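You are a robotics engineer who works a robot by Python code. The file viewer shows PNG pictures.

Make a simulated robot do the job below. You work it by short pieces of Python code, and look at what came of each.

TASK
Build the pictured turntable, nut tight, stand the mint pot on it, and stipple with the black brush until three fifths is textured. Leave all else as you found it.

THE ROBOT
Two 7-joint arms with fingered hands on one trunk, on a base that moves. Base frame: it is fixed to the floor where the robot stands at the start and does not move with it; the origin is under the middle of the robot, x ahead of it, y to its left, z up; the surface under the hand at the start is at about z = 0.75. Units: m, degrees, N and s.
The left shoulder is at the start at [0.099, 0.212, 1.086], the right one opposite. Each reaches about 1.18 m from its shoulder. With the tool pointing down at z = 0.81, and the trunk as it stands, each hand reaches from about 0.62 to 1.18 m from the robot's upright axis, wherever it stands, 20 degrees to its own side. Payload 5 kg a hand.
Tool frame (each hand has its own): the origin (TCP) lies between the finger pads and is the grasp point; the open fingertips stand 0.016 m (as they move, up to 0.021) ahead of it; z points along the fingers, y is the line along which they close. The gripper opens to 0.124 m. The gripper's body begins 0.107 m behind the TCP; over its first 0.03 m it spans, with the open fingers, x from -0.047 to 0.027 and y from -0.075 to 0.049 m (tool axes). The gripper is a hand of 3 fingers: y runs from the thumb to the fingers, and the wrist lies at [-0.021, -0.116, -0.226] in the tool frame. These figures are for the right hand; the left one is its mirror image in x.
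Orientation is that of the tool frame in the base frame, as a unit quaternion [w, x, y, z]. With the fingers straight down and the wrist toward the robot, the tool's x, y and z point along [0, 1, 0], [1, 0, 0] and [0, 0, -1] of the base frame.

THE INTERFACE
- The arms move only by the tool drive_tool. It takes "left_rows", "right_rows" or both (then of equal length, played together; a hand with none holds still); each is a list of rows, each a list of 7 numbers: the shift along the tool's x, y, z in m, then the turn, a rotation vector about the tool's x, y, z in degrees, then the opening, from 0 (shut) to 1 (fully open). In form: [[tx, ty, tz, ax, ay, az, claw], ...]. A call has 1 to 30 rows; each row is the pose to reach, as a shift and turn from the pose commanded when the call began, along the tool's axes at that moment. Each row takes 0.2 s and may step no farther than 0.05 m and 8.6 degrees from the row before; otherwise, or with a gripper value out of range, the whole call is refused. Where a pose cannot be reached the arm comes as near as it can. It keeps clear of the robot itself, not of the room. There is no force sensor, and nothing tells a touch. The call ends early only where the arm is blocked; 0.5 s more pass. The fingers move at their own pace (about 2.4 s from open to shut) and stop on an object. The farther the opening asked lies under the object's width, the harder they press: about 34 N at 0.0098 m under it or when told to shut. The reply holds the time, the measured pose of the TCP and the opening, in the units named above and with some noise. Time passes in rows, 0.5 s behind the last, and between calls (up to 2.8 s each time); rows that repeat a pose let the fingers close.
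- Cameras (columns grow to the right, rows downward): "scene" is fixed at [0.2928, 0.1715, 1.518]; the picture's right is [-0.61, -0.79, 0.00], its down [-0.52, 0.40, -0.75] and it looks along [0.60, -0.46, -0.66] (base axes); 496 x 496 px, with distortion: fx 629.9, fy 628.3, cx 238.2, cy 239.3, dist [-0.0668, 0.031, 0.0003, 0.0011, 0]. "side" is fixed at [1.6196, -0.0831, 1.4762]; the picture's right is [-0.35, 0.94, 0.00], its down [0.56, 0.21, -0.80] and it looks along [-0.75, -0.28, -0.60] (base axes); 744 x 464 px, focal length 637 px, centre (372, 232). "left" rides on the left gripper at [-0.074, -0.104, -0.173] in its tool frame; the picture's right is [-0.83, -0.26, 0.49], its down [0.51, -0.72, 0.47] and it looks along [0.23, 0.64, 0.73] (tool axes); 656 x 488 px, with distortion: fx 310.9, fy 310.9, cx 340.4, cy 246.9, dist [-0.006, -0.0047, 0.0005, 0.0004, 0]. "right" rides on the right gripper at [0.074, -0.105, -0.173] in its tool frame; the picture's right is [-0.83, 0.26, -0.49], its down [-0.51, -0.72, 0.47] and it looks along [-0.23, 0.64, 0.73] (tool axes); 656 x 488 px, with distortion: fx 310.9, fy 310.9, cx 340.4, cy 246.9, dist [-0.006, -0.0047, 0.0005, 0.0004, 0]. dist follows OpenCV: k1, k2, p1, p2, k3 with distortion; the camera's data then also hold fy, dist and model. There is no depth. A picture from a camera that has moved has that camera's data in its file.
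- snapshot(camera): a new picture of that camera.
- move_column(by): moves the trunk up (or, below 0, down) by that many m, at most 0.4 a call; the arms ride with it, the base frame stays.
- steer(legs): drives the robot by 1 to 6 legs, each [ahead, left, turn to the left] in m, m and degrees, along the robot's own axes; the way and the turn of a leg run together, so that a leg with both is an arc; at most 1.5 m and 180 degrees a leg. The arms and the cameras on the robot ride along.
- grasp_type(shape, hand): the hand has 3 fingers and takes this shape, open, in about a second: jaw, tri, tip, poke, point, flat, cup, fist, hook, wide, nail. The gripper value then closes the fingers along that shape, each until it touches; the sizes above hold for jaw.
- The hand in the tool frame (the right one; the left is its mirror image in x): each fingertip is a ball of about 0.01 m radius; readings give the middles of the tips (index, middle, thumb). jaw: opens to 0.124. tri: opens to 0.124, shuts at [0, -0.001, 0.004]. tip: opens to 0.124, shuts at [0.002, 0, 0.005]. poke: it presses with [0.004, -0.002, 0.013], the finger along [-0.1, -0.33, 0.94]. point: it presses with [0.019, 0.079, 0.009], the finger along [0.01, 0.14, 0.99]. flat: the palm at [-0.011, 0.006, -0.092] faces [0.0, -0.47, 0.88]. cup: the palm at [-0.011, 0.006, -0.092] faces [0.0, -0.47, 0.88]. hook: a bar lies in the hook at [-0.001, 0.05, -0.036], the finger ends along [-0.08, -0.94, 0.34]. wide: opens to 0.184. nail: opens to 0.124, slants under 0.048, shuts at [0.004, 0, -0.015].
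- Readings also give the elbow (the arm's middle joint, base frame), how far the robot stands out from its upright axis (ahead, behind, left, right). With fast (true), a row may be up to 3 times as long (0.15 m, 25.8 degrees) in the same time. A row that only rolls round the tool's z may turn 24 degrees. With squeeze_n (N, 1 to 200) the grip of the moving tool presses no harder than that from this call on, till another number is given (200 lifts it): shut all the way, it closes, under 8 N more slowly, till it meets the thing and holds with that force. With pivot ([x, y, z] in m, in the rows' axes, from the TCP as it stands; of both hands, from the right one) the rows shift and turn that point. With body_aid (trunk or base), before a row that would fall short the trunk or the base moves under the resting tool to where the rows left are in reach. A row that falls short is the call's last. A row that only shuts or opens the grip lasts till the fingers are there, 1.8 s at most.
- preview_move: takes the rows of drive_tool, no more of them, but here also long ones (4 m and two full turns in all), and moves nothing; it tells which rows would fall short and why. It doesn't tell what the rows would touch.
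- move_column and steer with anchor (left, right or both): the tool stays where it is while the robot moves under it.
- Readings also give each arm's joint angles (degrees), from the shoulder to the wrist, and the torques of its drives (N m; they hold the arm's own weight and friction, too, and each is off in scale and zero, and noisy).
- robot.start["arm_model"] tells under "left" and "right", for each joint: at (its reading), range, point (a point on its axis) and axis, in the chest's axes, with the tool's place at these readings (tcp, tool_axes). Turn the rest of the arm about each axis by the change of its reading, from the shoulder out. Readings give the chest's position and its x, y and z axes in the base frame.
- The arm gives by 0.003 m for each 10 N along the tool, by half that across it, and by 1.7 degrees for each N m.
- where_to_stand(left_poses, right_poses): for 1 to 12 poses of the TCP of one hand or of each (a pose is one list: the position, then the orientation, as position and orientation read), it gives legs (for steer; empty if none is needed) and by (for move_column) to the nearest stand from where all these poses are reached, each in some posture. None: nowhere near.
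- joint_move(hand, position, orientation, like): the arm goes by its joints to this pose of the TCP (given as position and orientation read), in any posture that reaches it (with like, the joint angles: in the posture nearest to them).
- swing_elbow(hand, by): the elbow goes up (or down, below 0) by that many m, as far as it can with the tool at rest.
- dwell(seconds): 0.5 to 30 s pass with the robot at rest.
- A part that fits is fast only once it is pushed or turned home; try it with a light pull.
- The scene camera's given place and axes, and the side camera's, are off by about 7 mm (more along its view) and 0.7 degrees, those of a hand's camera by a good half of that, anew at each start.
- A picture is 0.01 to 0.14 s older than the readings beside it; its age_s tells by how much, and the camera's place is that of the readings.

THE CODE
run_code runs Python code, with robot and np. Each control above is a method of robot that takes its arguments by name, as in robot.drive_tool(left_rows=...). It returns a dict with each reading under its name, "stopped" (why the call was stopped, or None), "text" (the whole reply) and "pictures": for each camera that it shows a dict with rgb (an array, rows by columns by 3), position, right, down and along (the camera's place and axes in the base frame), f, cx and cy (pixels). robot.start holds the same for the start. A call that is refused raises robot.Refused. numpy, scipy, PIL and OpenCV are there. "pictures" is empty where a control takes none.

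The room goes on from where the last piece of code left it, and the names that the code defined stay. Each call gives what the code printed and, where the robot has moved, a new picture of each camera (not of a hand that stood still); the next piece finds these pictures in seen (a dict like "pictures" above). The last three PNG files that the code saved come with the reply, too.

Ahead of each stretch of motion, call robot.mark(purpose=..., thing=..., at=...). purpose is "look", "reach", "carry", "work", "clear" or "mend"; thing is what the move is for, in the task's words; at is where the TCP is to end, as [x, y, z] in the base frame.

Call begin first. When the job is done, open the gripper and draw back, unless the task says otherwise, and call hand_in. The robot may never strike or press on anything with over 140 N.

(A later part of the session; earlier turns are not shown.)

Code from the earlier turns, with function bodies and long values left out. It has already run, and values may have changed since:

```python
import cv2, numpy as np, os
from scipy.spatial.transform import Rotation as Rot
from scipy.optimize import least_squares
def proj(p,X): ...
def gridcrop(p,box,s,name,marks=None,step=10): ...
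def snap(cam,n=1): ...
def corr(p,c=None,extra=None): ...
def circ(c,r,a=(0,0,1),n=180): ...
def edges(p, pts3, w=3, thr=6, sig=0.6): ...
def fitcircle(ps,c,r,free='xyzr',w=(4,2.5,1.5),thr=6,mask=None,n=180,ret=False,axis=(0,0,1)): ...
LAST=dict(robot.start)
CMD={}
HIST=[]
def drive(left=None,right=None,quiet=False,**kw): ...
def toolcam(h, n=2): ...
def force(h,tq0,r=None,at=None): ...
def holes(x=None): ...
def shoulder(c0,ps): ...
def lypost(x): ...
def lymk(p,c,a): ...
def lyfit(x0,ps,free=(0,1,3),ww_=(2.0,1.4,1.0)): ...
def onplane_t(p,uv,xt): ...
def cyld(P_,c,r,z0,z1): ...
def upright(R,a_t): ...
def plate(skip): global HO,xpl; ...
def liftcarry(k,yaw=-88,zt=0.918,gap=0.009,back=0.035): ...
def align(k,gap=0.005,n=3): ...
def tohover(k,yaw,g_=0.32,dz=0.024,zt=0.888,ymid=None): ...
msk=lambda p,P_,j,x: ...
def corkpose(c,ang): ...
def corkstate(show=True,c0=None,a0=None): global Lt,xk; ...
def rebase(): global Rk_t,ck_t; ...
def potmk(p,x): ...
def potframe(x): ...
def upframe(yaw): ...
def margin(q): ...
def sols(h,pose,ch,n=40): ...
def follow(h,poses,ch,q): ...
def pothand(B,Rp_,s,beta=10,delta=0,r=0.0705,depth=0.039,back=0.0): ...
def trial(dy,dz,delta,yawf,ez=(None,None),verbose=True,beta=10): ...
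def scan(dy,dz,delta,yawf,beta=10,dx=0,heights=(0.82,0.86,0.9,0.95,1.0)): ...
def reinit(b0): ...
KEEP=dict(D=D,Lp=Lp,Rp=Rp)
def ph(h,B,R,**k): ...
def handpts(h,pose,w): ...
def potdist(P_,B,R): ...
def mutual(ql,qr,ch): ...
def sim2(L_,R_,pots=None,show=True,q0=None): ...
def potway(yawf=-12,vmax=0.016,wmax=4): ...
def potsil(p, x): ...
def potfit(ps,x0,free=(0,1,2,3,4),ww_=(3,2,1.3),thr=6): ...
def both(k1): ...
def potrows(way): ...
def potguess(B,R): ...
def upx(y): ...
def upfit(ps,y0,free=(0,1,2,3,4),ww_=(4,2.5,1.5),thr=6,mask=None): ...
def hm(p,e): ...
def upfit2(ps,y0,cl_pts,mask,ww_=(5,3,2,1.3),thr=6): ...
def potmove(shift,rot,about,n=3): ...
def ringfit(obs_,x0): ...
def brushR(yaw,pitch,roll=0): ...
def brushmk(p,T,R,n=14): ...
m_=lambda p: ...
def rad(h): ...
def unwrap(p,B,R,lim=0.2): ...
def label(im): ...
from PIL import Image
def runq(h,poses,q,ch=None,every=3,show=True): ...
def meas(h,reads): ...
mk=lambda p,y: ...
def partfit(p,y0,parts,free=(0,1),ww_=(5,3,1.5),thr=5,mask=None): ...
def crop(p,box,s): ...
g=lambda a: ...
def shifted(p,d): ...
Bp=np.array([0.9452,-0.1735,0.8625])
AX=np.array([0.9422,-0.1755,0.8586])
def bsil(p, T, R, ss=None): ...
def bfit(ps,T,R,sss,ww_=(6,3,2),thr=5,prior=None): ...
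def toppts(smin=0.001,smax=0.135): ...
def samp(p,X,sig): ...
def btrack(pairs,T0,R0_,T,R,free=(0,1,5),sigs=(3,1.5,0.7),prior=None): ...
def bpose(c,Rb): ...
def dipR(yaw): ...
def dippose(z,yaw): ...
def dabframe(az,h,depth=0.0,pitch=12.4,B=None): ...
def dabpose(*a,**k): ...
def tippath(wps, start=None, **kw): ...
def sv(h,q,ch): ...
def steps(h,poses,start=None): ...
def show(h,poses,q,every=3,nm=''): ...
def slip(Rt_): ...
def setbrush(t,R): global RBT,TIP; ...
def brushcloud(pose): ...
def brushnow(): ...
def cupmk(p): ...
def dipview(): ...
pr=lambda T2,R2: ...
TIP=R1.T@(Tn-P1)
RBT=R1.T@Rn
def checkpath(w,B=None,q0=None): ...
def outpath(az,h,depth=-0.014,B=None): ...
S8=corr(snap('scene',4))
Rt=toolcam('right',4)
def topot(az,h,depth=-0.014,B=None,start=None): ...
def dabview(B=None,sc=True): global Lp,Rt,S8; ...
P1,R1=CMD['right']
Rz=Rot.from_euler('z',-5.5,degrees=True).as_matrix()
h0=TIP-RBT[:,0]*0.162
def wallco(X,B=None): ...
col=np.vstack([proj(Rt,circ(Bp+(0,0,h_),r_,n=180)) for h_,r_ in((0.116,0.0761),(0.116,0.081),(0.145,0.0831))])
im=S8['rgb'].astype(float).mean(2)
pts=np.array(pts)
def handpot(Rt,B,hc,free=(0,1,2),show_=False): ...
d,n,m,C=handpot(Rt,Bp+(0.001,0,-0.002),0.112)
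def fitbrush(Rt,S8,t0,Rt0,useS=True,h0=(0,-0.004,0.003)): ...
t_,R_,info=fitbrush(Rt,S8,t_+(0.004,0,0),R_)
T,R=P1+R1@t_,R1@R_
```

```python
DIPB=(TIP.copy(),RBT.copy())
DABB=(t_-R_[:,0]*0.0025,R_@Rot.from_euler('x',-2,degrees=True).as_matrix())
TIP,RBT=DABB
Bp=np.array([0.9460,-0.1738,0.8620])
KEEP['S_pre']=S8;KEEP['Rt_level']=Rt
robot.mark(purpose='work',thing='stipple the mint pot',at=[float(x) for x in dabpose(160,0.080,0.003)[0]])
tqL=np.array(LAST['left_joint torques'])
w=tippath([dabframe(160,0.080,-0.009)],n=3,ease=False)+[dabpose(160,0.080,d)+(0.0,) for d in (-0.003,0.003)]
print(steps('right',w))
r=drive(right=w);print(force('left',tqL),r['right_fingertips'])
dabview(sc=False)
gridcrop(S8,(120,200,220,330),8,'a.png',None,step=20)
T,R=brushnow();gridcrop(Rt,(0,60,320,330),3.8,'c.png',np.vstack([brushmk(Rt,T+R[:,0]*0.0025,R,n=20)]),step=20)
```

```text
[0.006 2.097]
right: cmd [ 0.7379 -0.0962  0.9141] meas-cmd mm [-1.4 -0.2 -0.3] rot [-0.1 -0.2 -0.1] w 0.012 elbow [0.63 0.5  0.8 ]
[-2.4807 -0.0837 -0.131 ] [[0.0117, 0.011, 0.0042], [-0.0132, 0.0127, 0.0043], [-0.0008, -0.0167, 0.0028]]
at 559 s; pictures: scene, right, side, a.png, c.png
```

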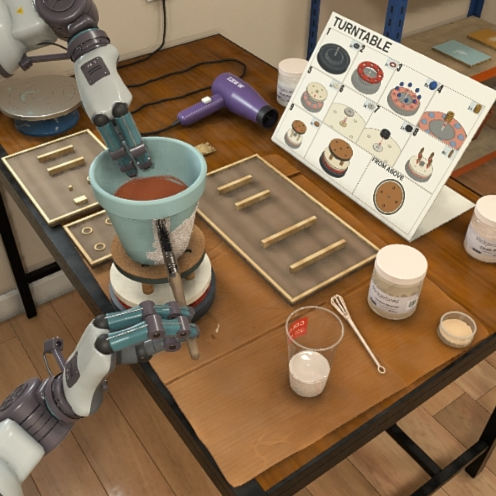

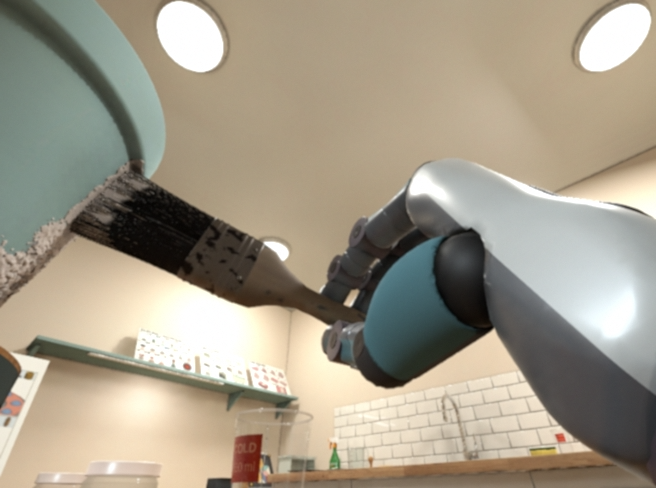

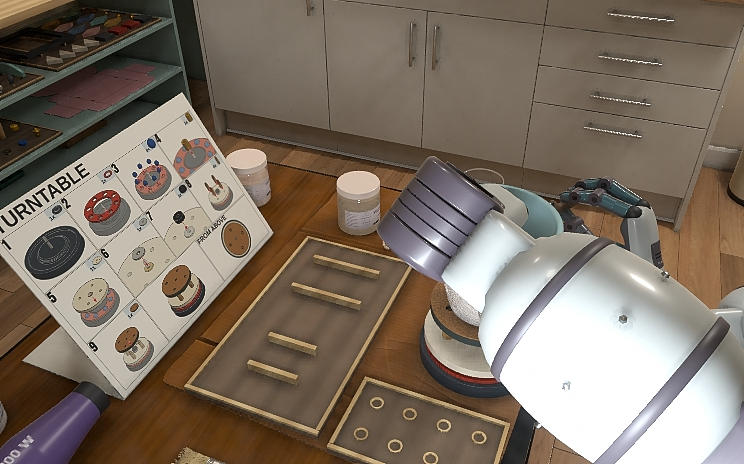

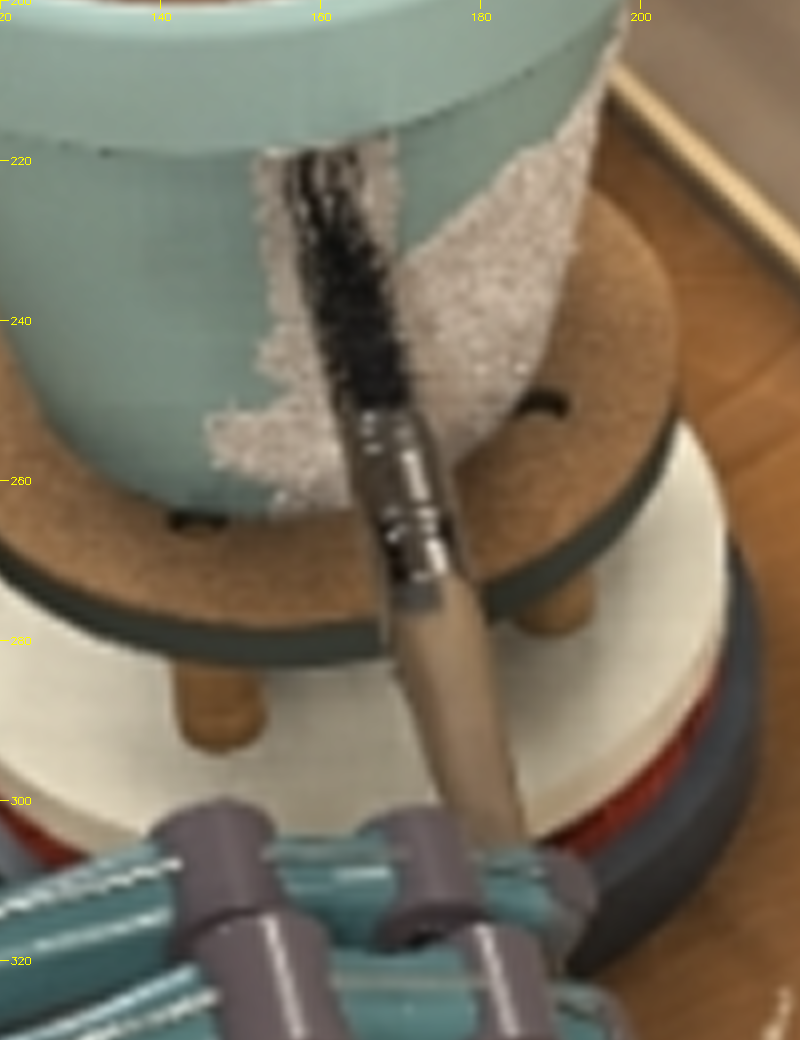

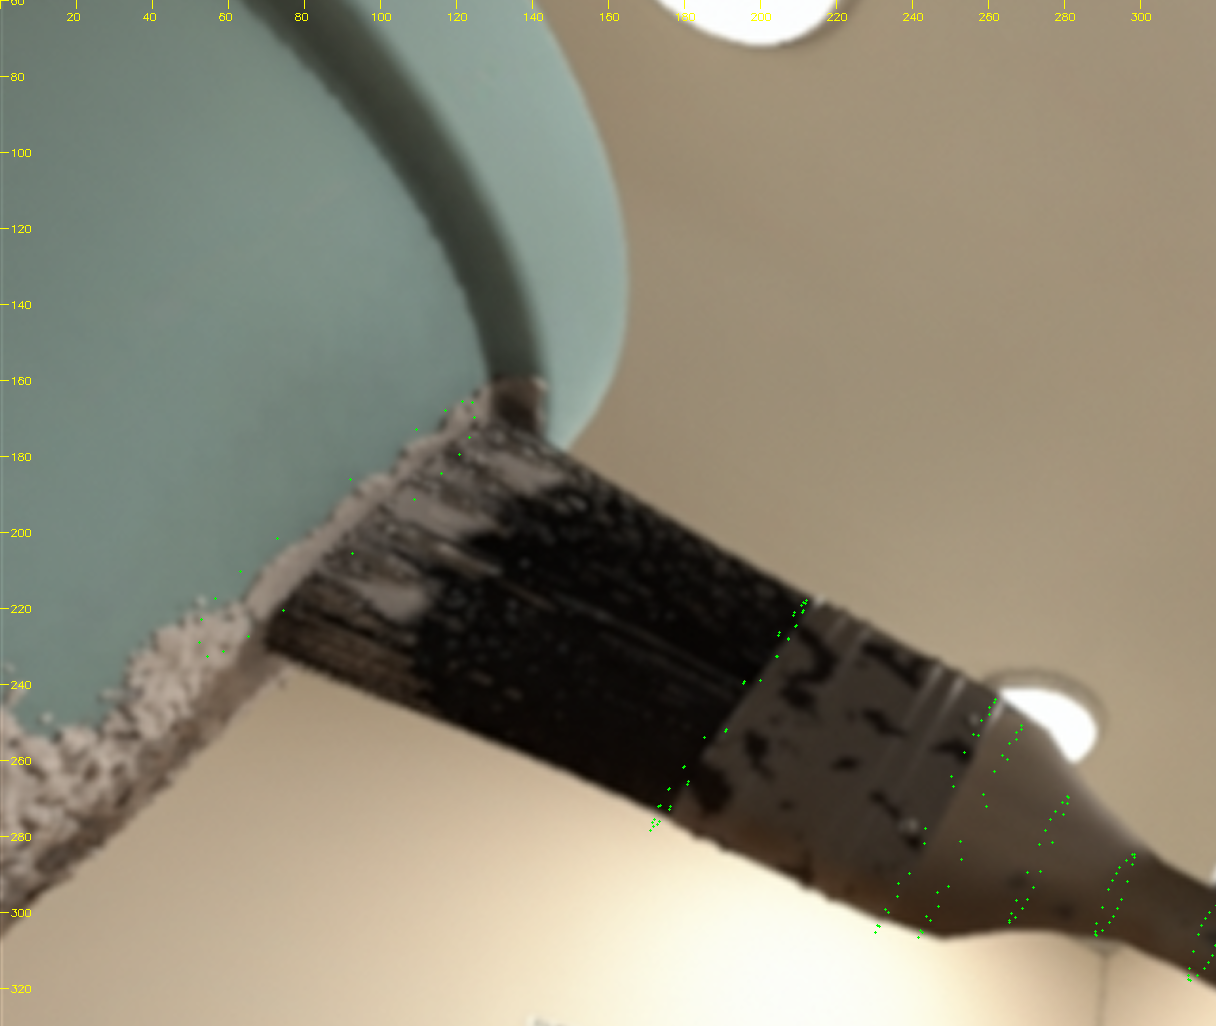

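```python
w=[dabpose(160,0.080,-0.004)+(0.0,),dabpose(160,0.080,-0.012)+(0.0,),dabpose(153,0.078,-0.014)+(0.0,),dabpose(146,0.077,-0.012)+(0.0,)]
print(steps('right',w));o,Q=checkpath(w)
r=drive(right=w);print(force('left',tqL),r['right_fingertips'])
dabview(sc=False)
gridcrop(S8,(100,190,220,300),9,'a.png',None,step=20)
T,R=brushnow();gridcrop(Rt,(0,60,320,330),3.8,'c.png',np.vstack([brushmk(Rt,T+R[:,0]*0.0025,R,n=20)]),step=20)
im,ok,cs=unwrap(S8,Bp,upframe(-12));Image.fromarray(label(im)[:,480:]).resize((960,4*im.shape[0]),Image.BICUBIC).save('b.png')
```

```text
[0.029 7.   ]
 n 4 sv min 0.143 dqmax 6 margin 17 cam 0.47 table 0.079 end [ 21.  -6. -26.  89.  42.  78. -59.] [0.69 0.52 0.81]
brush: cup pot turntable | hand: cup pot turntable | other arm
[0.125 0.004 0.051 0.109 0.14  0.106 0.228] [0 0 3 1 0 0 0] steps [0.029 7.   ]
right: cmd [ 0.7513 -0.0404  0.9079] meas-cmd mm [ 0.2 -0.7 -0.5] rot [-0.2 -0.1 -0. ] w 0.0099 elbow [0.64 0.49 0.8 ]
[-0.3946  0.3845 -0.5254] [[0.0115, 0.01, 0.0039], [-0.0116, 0.0115, 0.0035], [0.0002, -0.0183, 0.0024]]
at 560 s; pictures: scene, right, left, side, a.png, c.png, b.png
```

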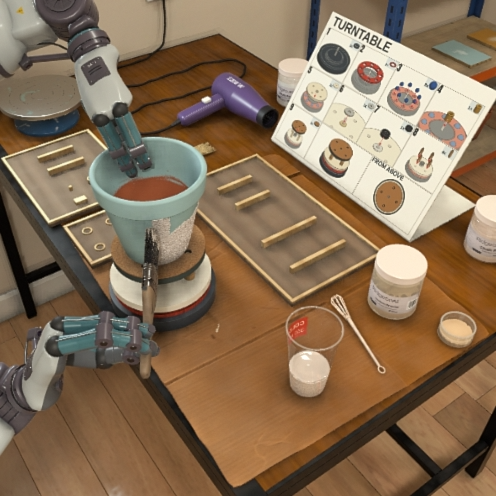

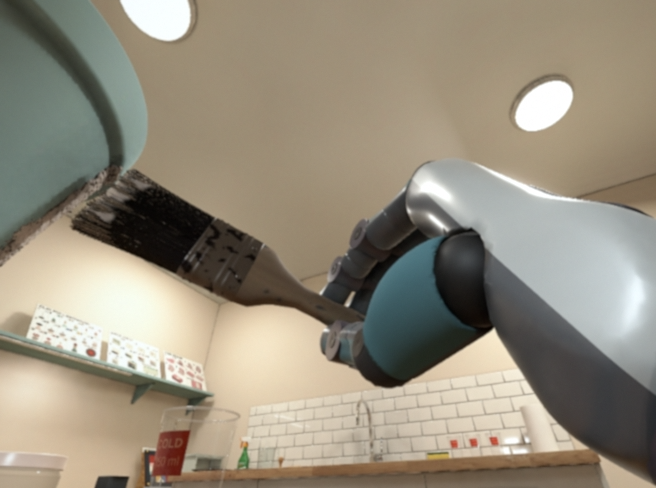

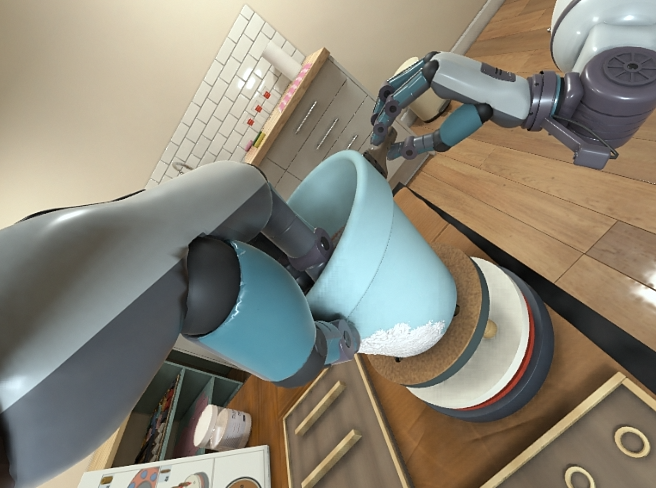

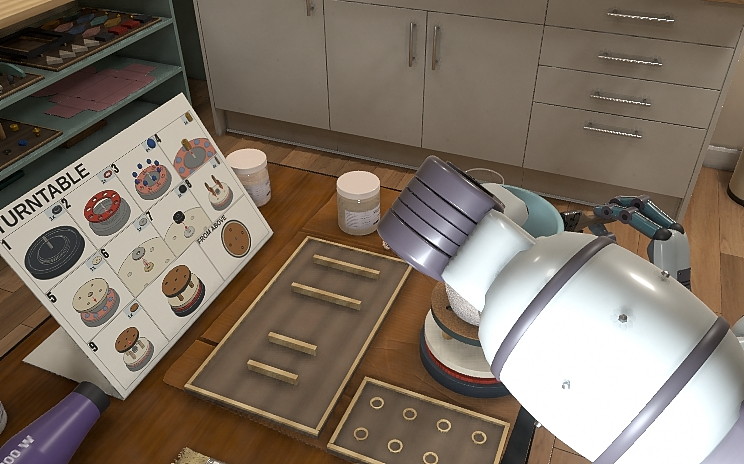

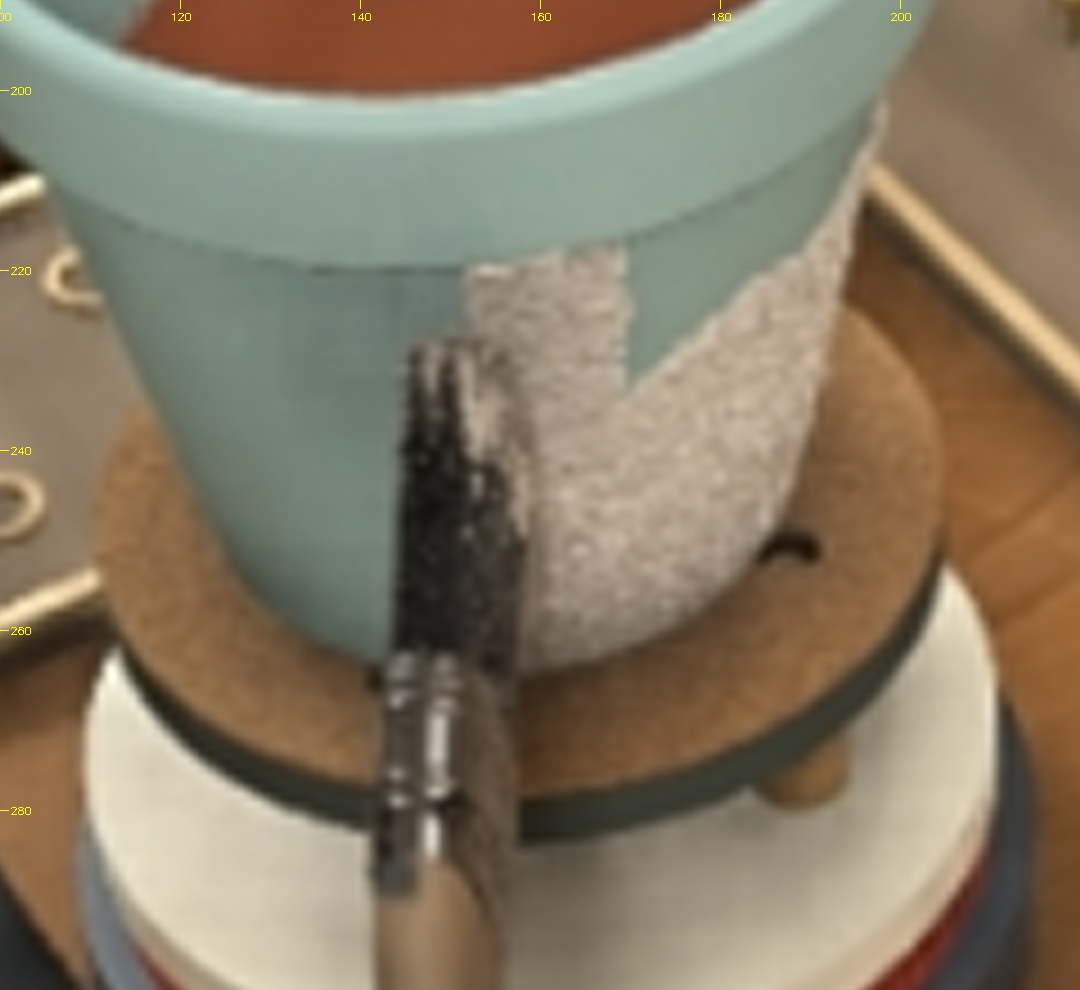

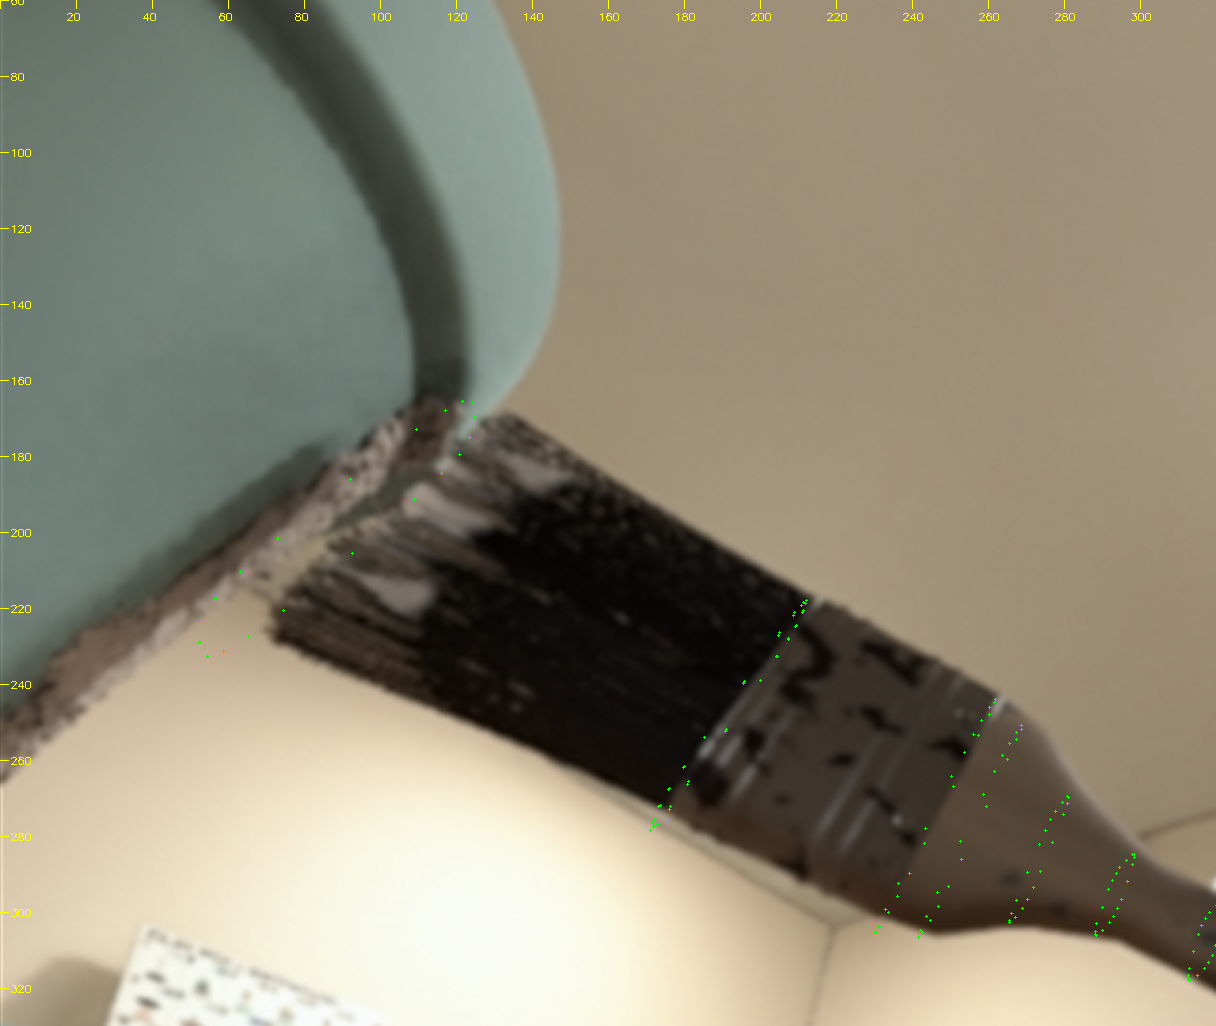

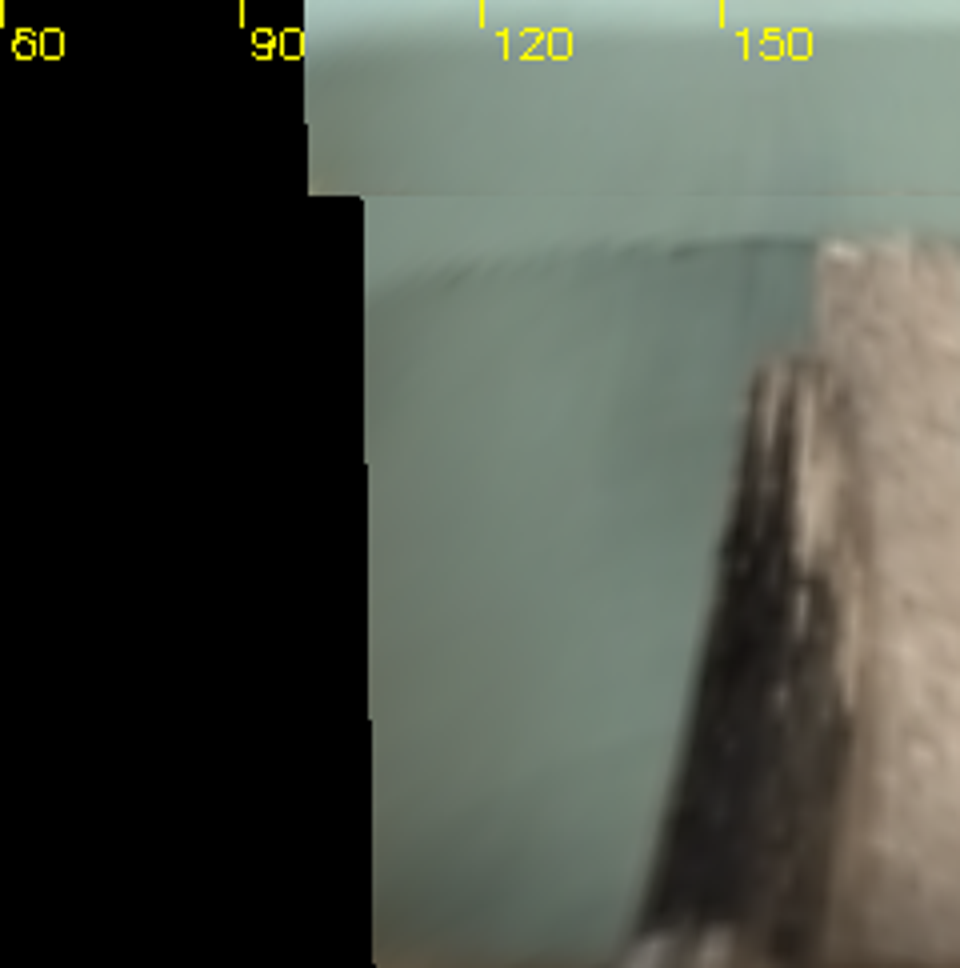

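```python
P1,R1=CMD['right']
t2,R2_,info=fitbrush(Rt,S8,TIP+RBT[:,0]*0.0025,RBT,h0=(-0.001,-0.004,0.002));print(t2,R2_.round(3),info,'handle',t2-R2_[:,0]*0.1615)
T,R=P1+R1@t2,R1@R2_
Lp=corr(snap('left',4))
gridcrop(S8,(100,210,200,390),6,'a.png',brushmk(S8,T,R,n=20),step=20)
gridcrop(Lp,(350,70,460,190),8,'b.png',None,step=20)
A=np.hstack([g(crop(p,(270,230,400,400),3.6)) for p in (KEEP['Rt_wet'],KEEP['Rt_level'],Rt)]);Image.fromarray(A).save('c.png')
print([(x[2]['right_width'],np.array(x[2]['right_fingertips'])[:,1:].ravel().tolist()) for x in HIST[-9:]])
```

```text
[ 0.1604 -0.0105 -0.0012] [[ 1.     0.023  0.002]
 [-0.023  0.984 -0.177]
 [-0.006  0.177  0.984]] (217, np.float64(0.29)) handle [-0.001  -0.0069 -0.0003]
[(0.0162, [0.0146, 0.0053, 0.0161, 0.0055, -0.0236, 0.0041]), (0.0124, [0.0141, 0.0051, 0.015, 0.0032, -0.019, 0.0035]), (0.012, [0.0141, 0.0051, 0.0145, 0.0043, -0.02, 0.003]), (0.0122, [0.0141, 0.0051, 0.0145, 0.0046, -0.02, 0.003]), (0.0122, [0.0141, 0.0051, 0.0145, 0.0046, -0.0191, 0.0028]), (0.0122, [0.0141, 0.0051, 0.0145, 0.0046, -0.0191, 0.0028]), (0.0115, [0.0126, 0.0035, 0.0145, 0.0046, -0.0196, 0.0043]), (0.012, [0.011, 0.0042, 0.0127, 0.0043, -0.0167, 0.0028]), (0.0099, [0.01, 0.0039, 0.0115, 0.0035, -0.0183, 0.0024])]
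at 560 s; pictures: a.png, b.png, c.png
```

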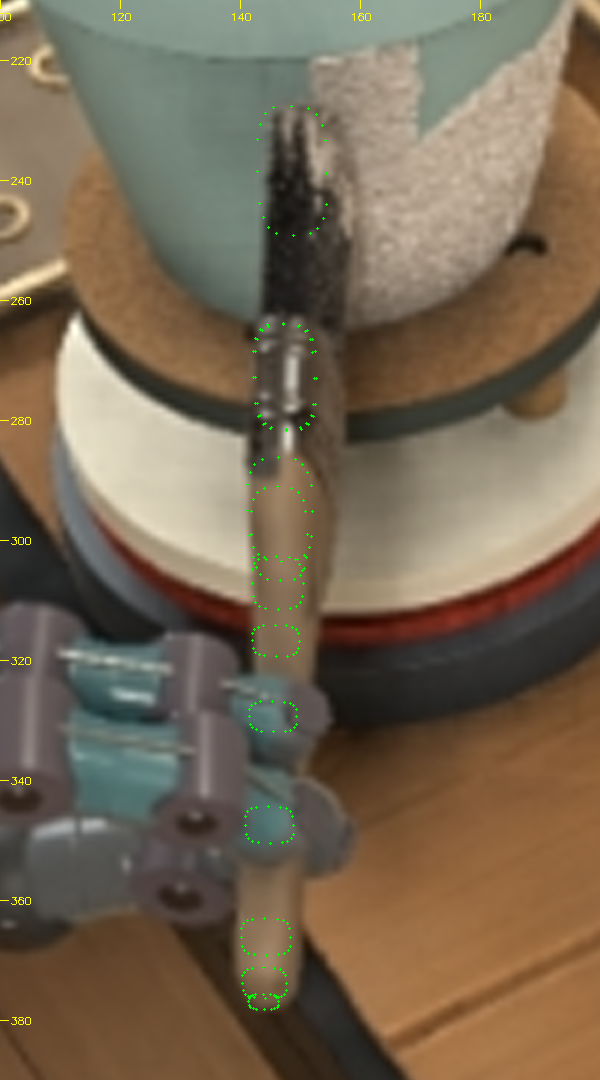

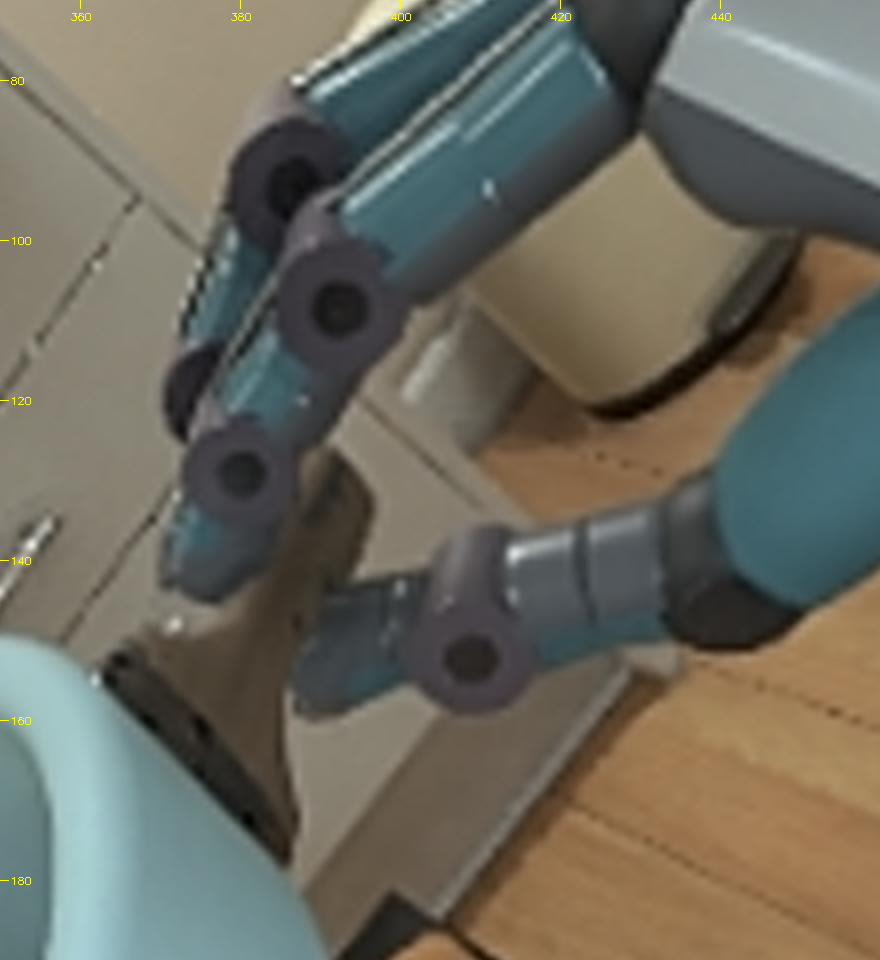

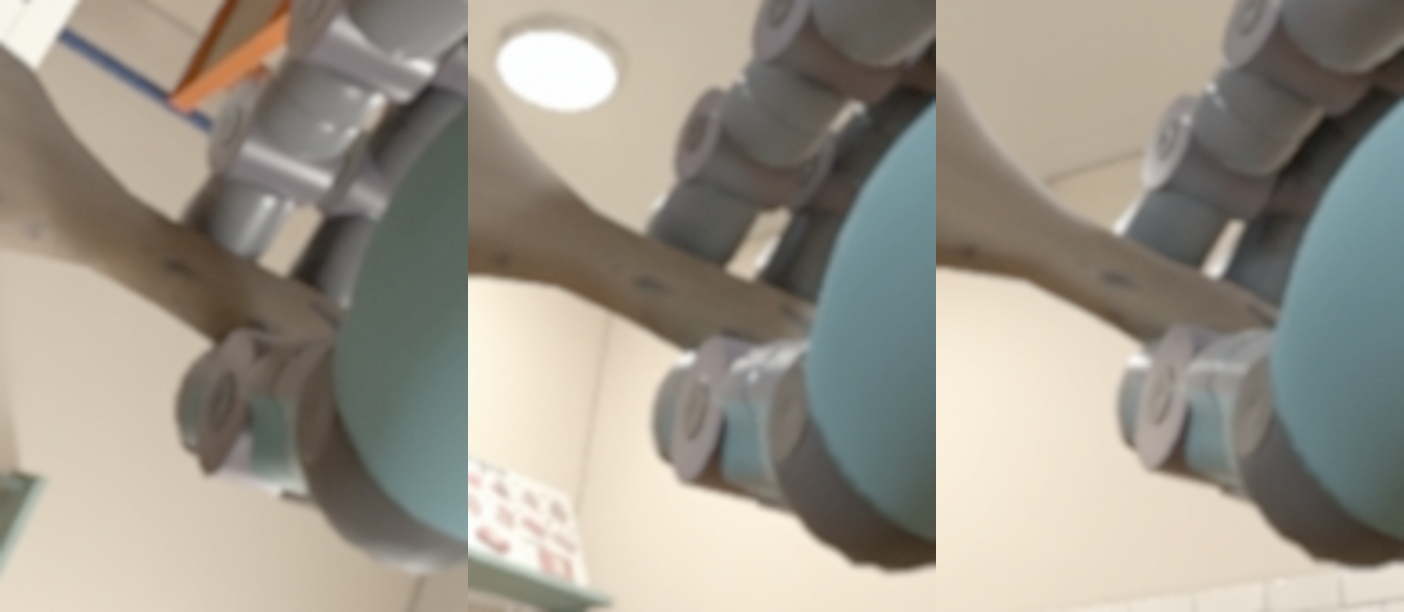

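```python
S8=corr(snap('scene',8));Lp=corr(snap('left',8));D8=corr(snap('side',8))
KEEP['S_146']=S8;KEEP['Rt_146']=Rt
def tipmk(p,pose,tips,r=0.01):
    o=[]
    for t in tips:
        c_=pose[0]+pose[1]@t;o.append(proj(p,np.vstack([c_,circ(c_,r,(p['position']-c_)/np.linalg.norm(p['position']-c_),n=24)])))
    return np.vstack(o)
tipsN=np.array([[0.012,0.0105,0.004],[-0.012,0.0115,0.004],[0,-0.0183,0.003]]);tipsO=np.array([[0.012,0.0126,0.004],[-0.012,0.0145,0.0045],[0,-0.0196,0.0035]])
poseO=[x[1] for x in HIST if x[0]=='right'][-3];poseN=CMD['right']
def axmk(p,pose): return proj(p,pose[0]+np.c_[np.linspace(-0.045,0.06,22),np.full(22,-0.004),np.full(22,0.004)]@pose[1].T)
gridcrop(S8,(110,300,175,385),12,'a.png',np.vstack([tipmk(S8,poseN,tipsN),axmk(S8,poseN)]),step=10)
p=KEEP['S_pre'];gridcrop(p,(150,295,215,380),12,'b.png',np.vstack([tipmk(p,poseO,tipsO),axmk(p,poseO)]),step=10)
gridcrop(Lp,(355,105,425,180),14,'c.png',np.vstack([tipmk(Lp,poseN,tipsN),axmk(Lp,poseN)]),step=10)
```

```text
at 560 s; pictures: a.png, b.png, c.png
```

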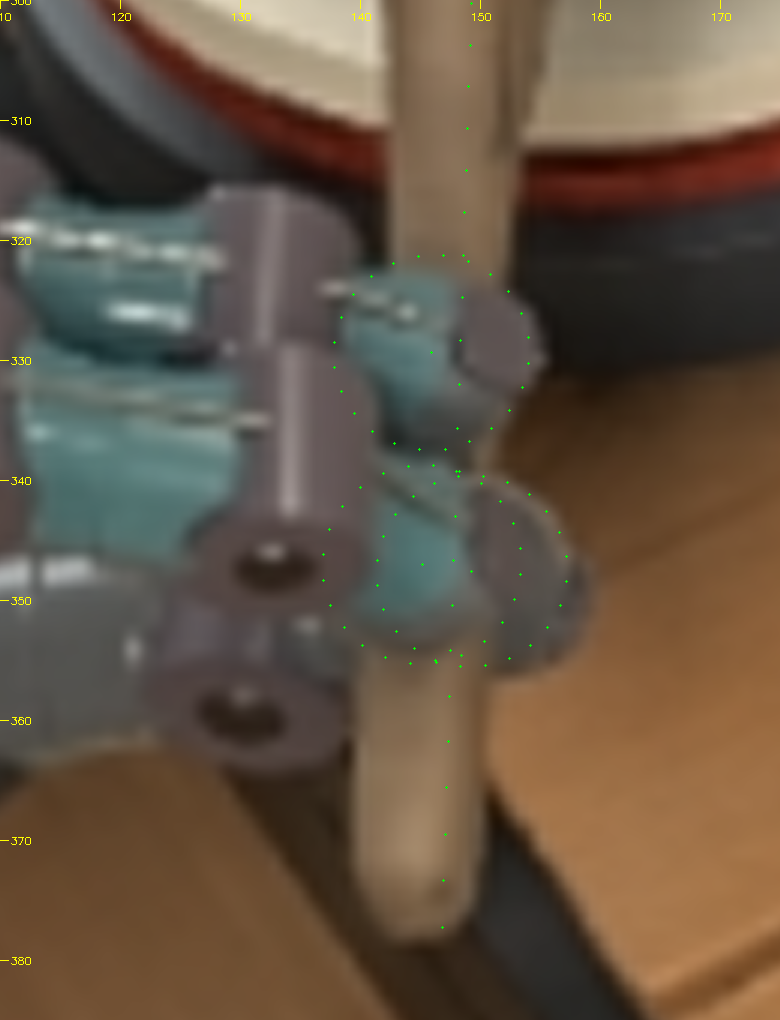

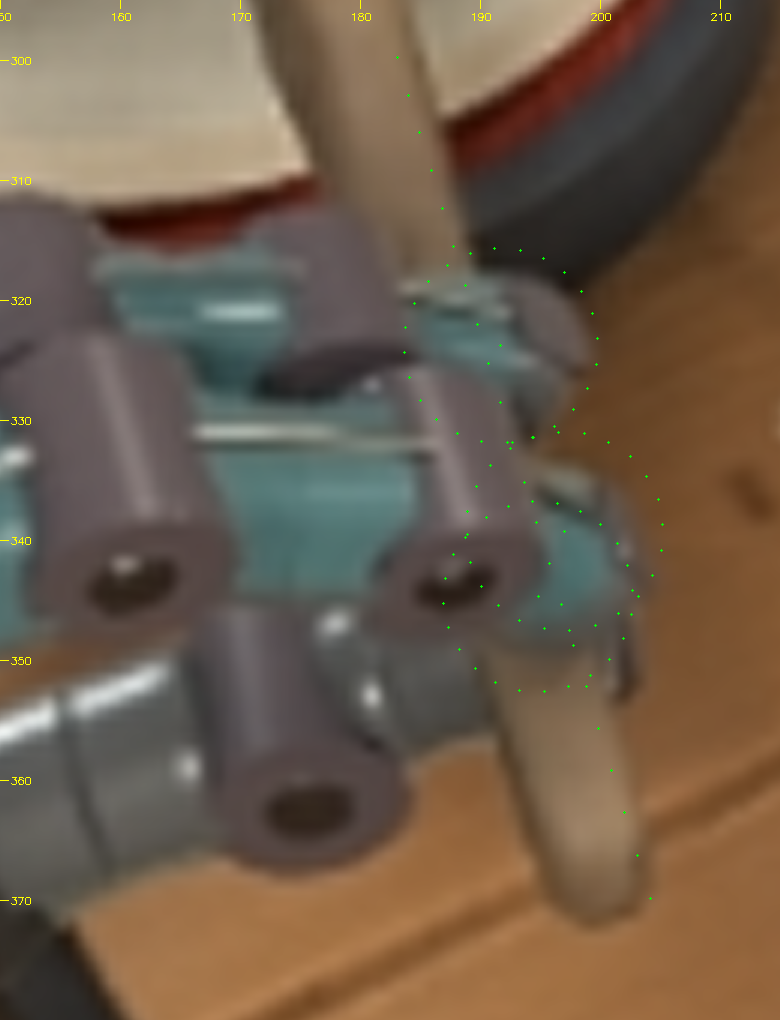

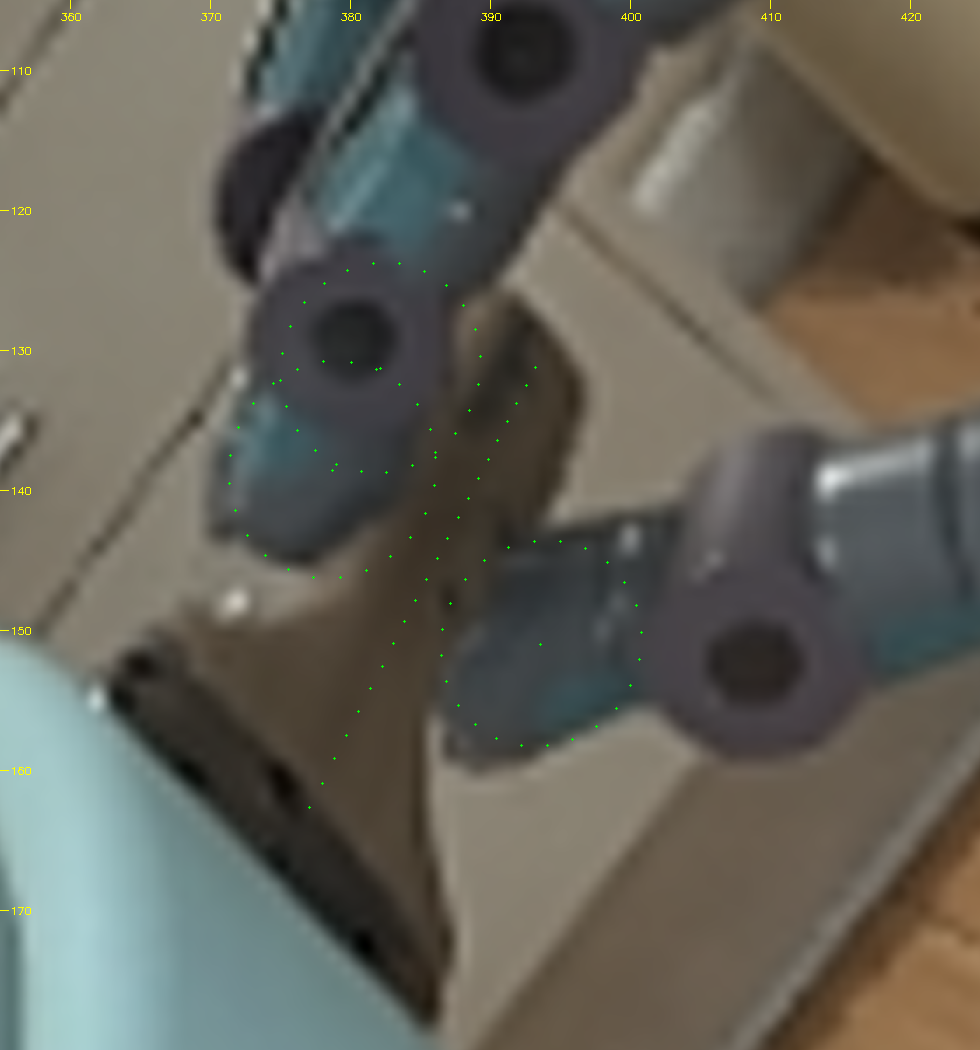

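```python
def brushaxes(yaw,roll,pz=0): return (Rot.from_euler('z',yaw,degrees=True)*Rot.from_euler('y',-pz,degrees=True)*Rot.from_euler('x',roll,degrees=True)).as_matrix()
TIP=np.array([0.158,-0.011,0.0015]);RBT=brushaxes(-1.5,2.3);DABB=(TIP.copy(),RBT.copy())
print('white plate',fitcircle([KEEP['S_pot']],(0.9422,-0.1755,0.805),0.082,'xyr',mask=lambda p,pts,x:proj(p,pts)[:,1]>262))
print('base',fitcircle([KEEP['S_pot']],(0.9422,-0.1755,0.7763),0.0879,'xy',mask=lambda p,pts,x:proj(p,pts)[:,1]>290))
def potnow(S_,B):
    # the pot's place from its outline in the scene picture, at the known height
    return partfit(S_,np.r_[B,0,0],(0,1,2,3,4),ww_=(4,2.5,1.5))[0][:3]
print(potnow(S8,Bp),potnow(KEEP['S_pre'],Bp))
UP,LOW=0.077,0.033
def dab(az,h,d=0.003,B=None,arrive=True):
    pt=12.4 if h>0.05 else 10.5
    return [dabpose(az,h,x,pitch=pt,B=B)+(0.0,) for x in ((-0.010,) if arrive else ())+(-0.003,d,d,-0.004,-0.011)]
def hop(az0,h0,az1,h1,n=2,B0_=None,B1_=None):
    B0_=Bp if B0_ is None else B0_;B1_=Bp if B1_ is None else B1_
    return [dabpose(az0+(az1-az0)*t,h0+(h1-h0)*t,-0.014,pitch=np.interp(h0+(h1-h0)*t,[LOW,UP],[10.5,12.4]),B=B0_+(B1_-B0_)*t)+(0.0,) for t in np.arange(1,n)/n]
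w=dab(143,UP)+hop(143,UP,141,LOW,2)+dab(141,LOW)
o,Q=checkpath(w)
C=np.vstack([brushcloud(p) for p in w]);m=np.hypot(*(C[:,:2]-AX[:2]).T)<0.075;print('over cork',C[m,2].min()-0.8586)
```

```text
white plate (array([ 0.943 , -0.1747,  0.805 ,  0.0822]), (90, 0.14))
base (array([ 0.9419, -0.1755,  0.7763,  0.0879]), (69, 0.15))
[ 0.9446 -0.172   0.862 ] [ 0.9447 -0.1722  0.862 ]
 n 13 sv min 0.147 dqmax 4 margin 19 cam 0.47 table 0.067 end [ 24.  -3. -34.  84.  49.  87. -67.] [0.67 0.5  0.81]
brush: cup pot turntable | hand: cup pot turntable | other arm
[0.189 0.002 0.008 0.176 0.131 0.108 0.214] [5 9 7 2 2 9 2] steps [0.021 3.722]
over cork 0.007443128909064289
at 560 s; pictures: none, as the robot has not moved
```

```python
Bp=potnow(S8,Bp);AX=np.array([0.9424,-0.1751,0.8586]);YAW=-12.0
DEP=0.0035
def dab(az,h,d=None,B=None,arrive=True):
    pt=12.4 if h>0.05 else 10.5;d=DEP if d is None else d
    return [dabpose(az,h,x,pitch=pt,B=B)+(0.0,) for x in ((-0.009,) if arrive else ())+(-0.002,d,d,-0.004,-0.011)]
w=dab(143,UP)+hop(143,UP,141,LOW,2)+dab(141,LOW)
robot.mark(purpose='work',thing='stipple the mint pot',at=[float(x) for x in w[-1][0]])
r=drive(right=w);print(r['right_joint angles'],r['right_fingertips'])
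def potview():
    global S8,Rt,Lp
    S8=corr(snap('scene',4));Rt=toolcam('right',3);Lp=corr(snap('left',3))
    gridcrop(S8,(85,180,225,330),7,'a.png',None,step=20)
    T,R=brushnow();gridcrop(Rt,(0,60,320,330),3.2,'c.png',np.vstack([brushmk(Rt,T+R[:,0]*0.0025,R,n=20)]),step=20)
    print('pot',potnow(S8,Bp),'cork',fitcircle([S8],AX,0.074,'xy',mask=lambda p,pts,x:proj(p,pts)[:,1]>235)[0][:2])
potview()
```

```text
right: cmd [ 0.7706 -0.0287  0.8708] meas-cmd mm [ 0.5  2.  -0.1] rot [ 0.1 -0.3  0.3] w 0.0106 elbow [0.63 0.47 0.81]
[27.1, 1.4, -40.8, 84.5, 55.5, 91.3, -71.1] [[0.0109, 0.0103, 0.0047], [-0.0138, 0.0116, 0.003], [0.0001, -0.0178, 0.0034]]
pot [ 0.9451 -0.1721  0.862 ] cork [ 0.9434 -0.1749]
at 563 s; pictures: scene, right, side, a.png, c.png
```

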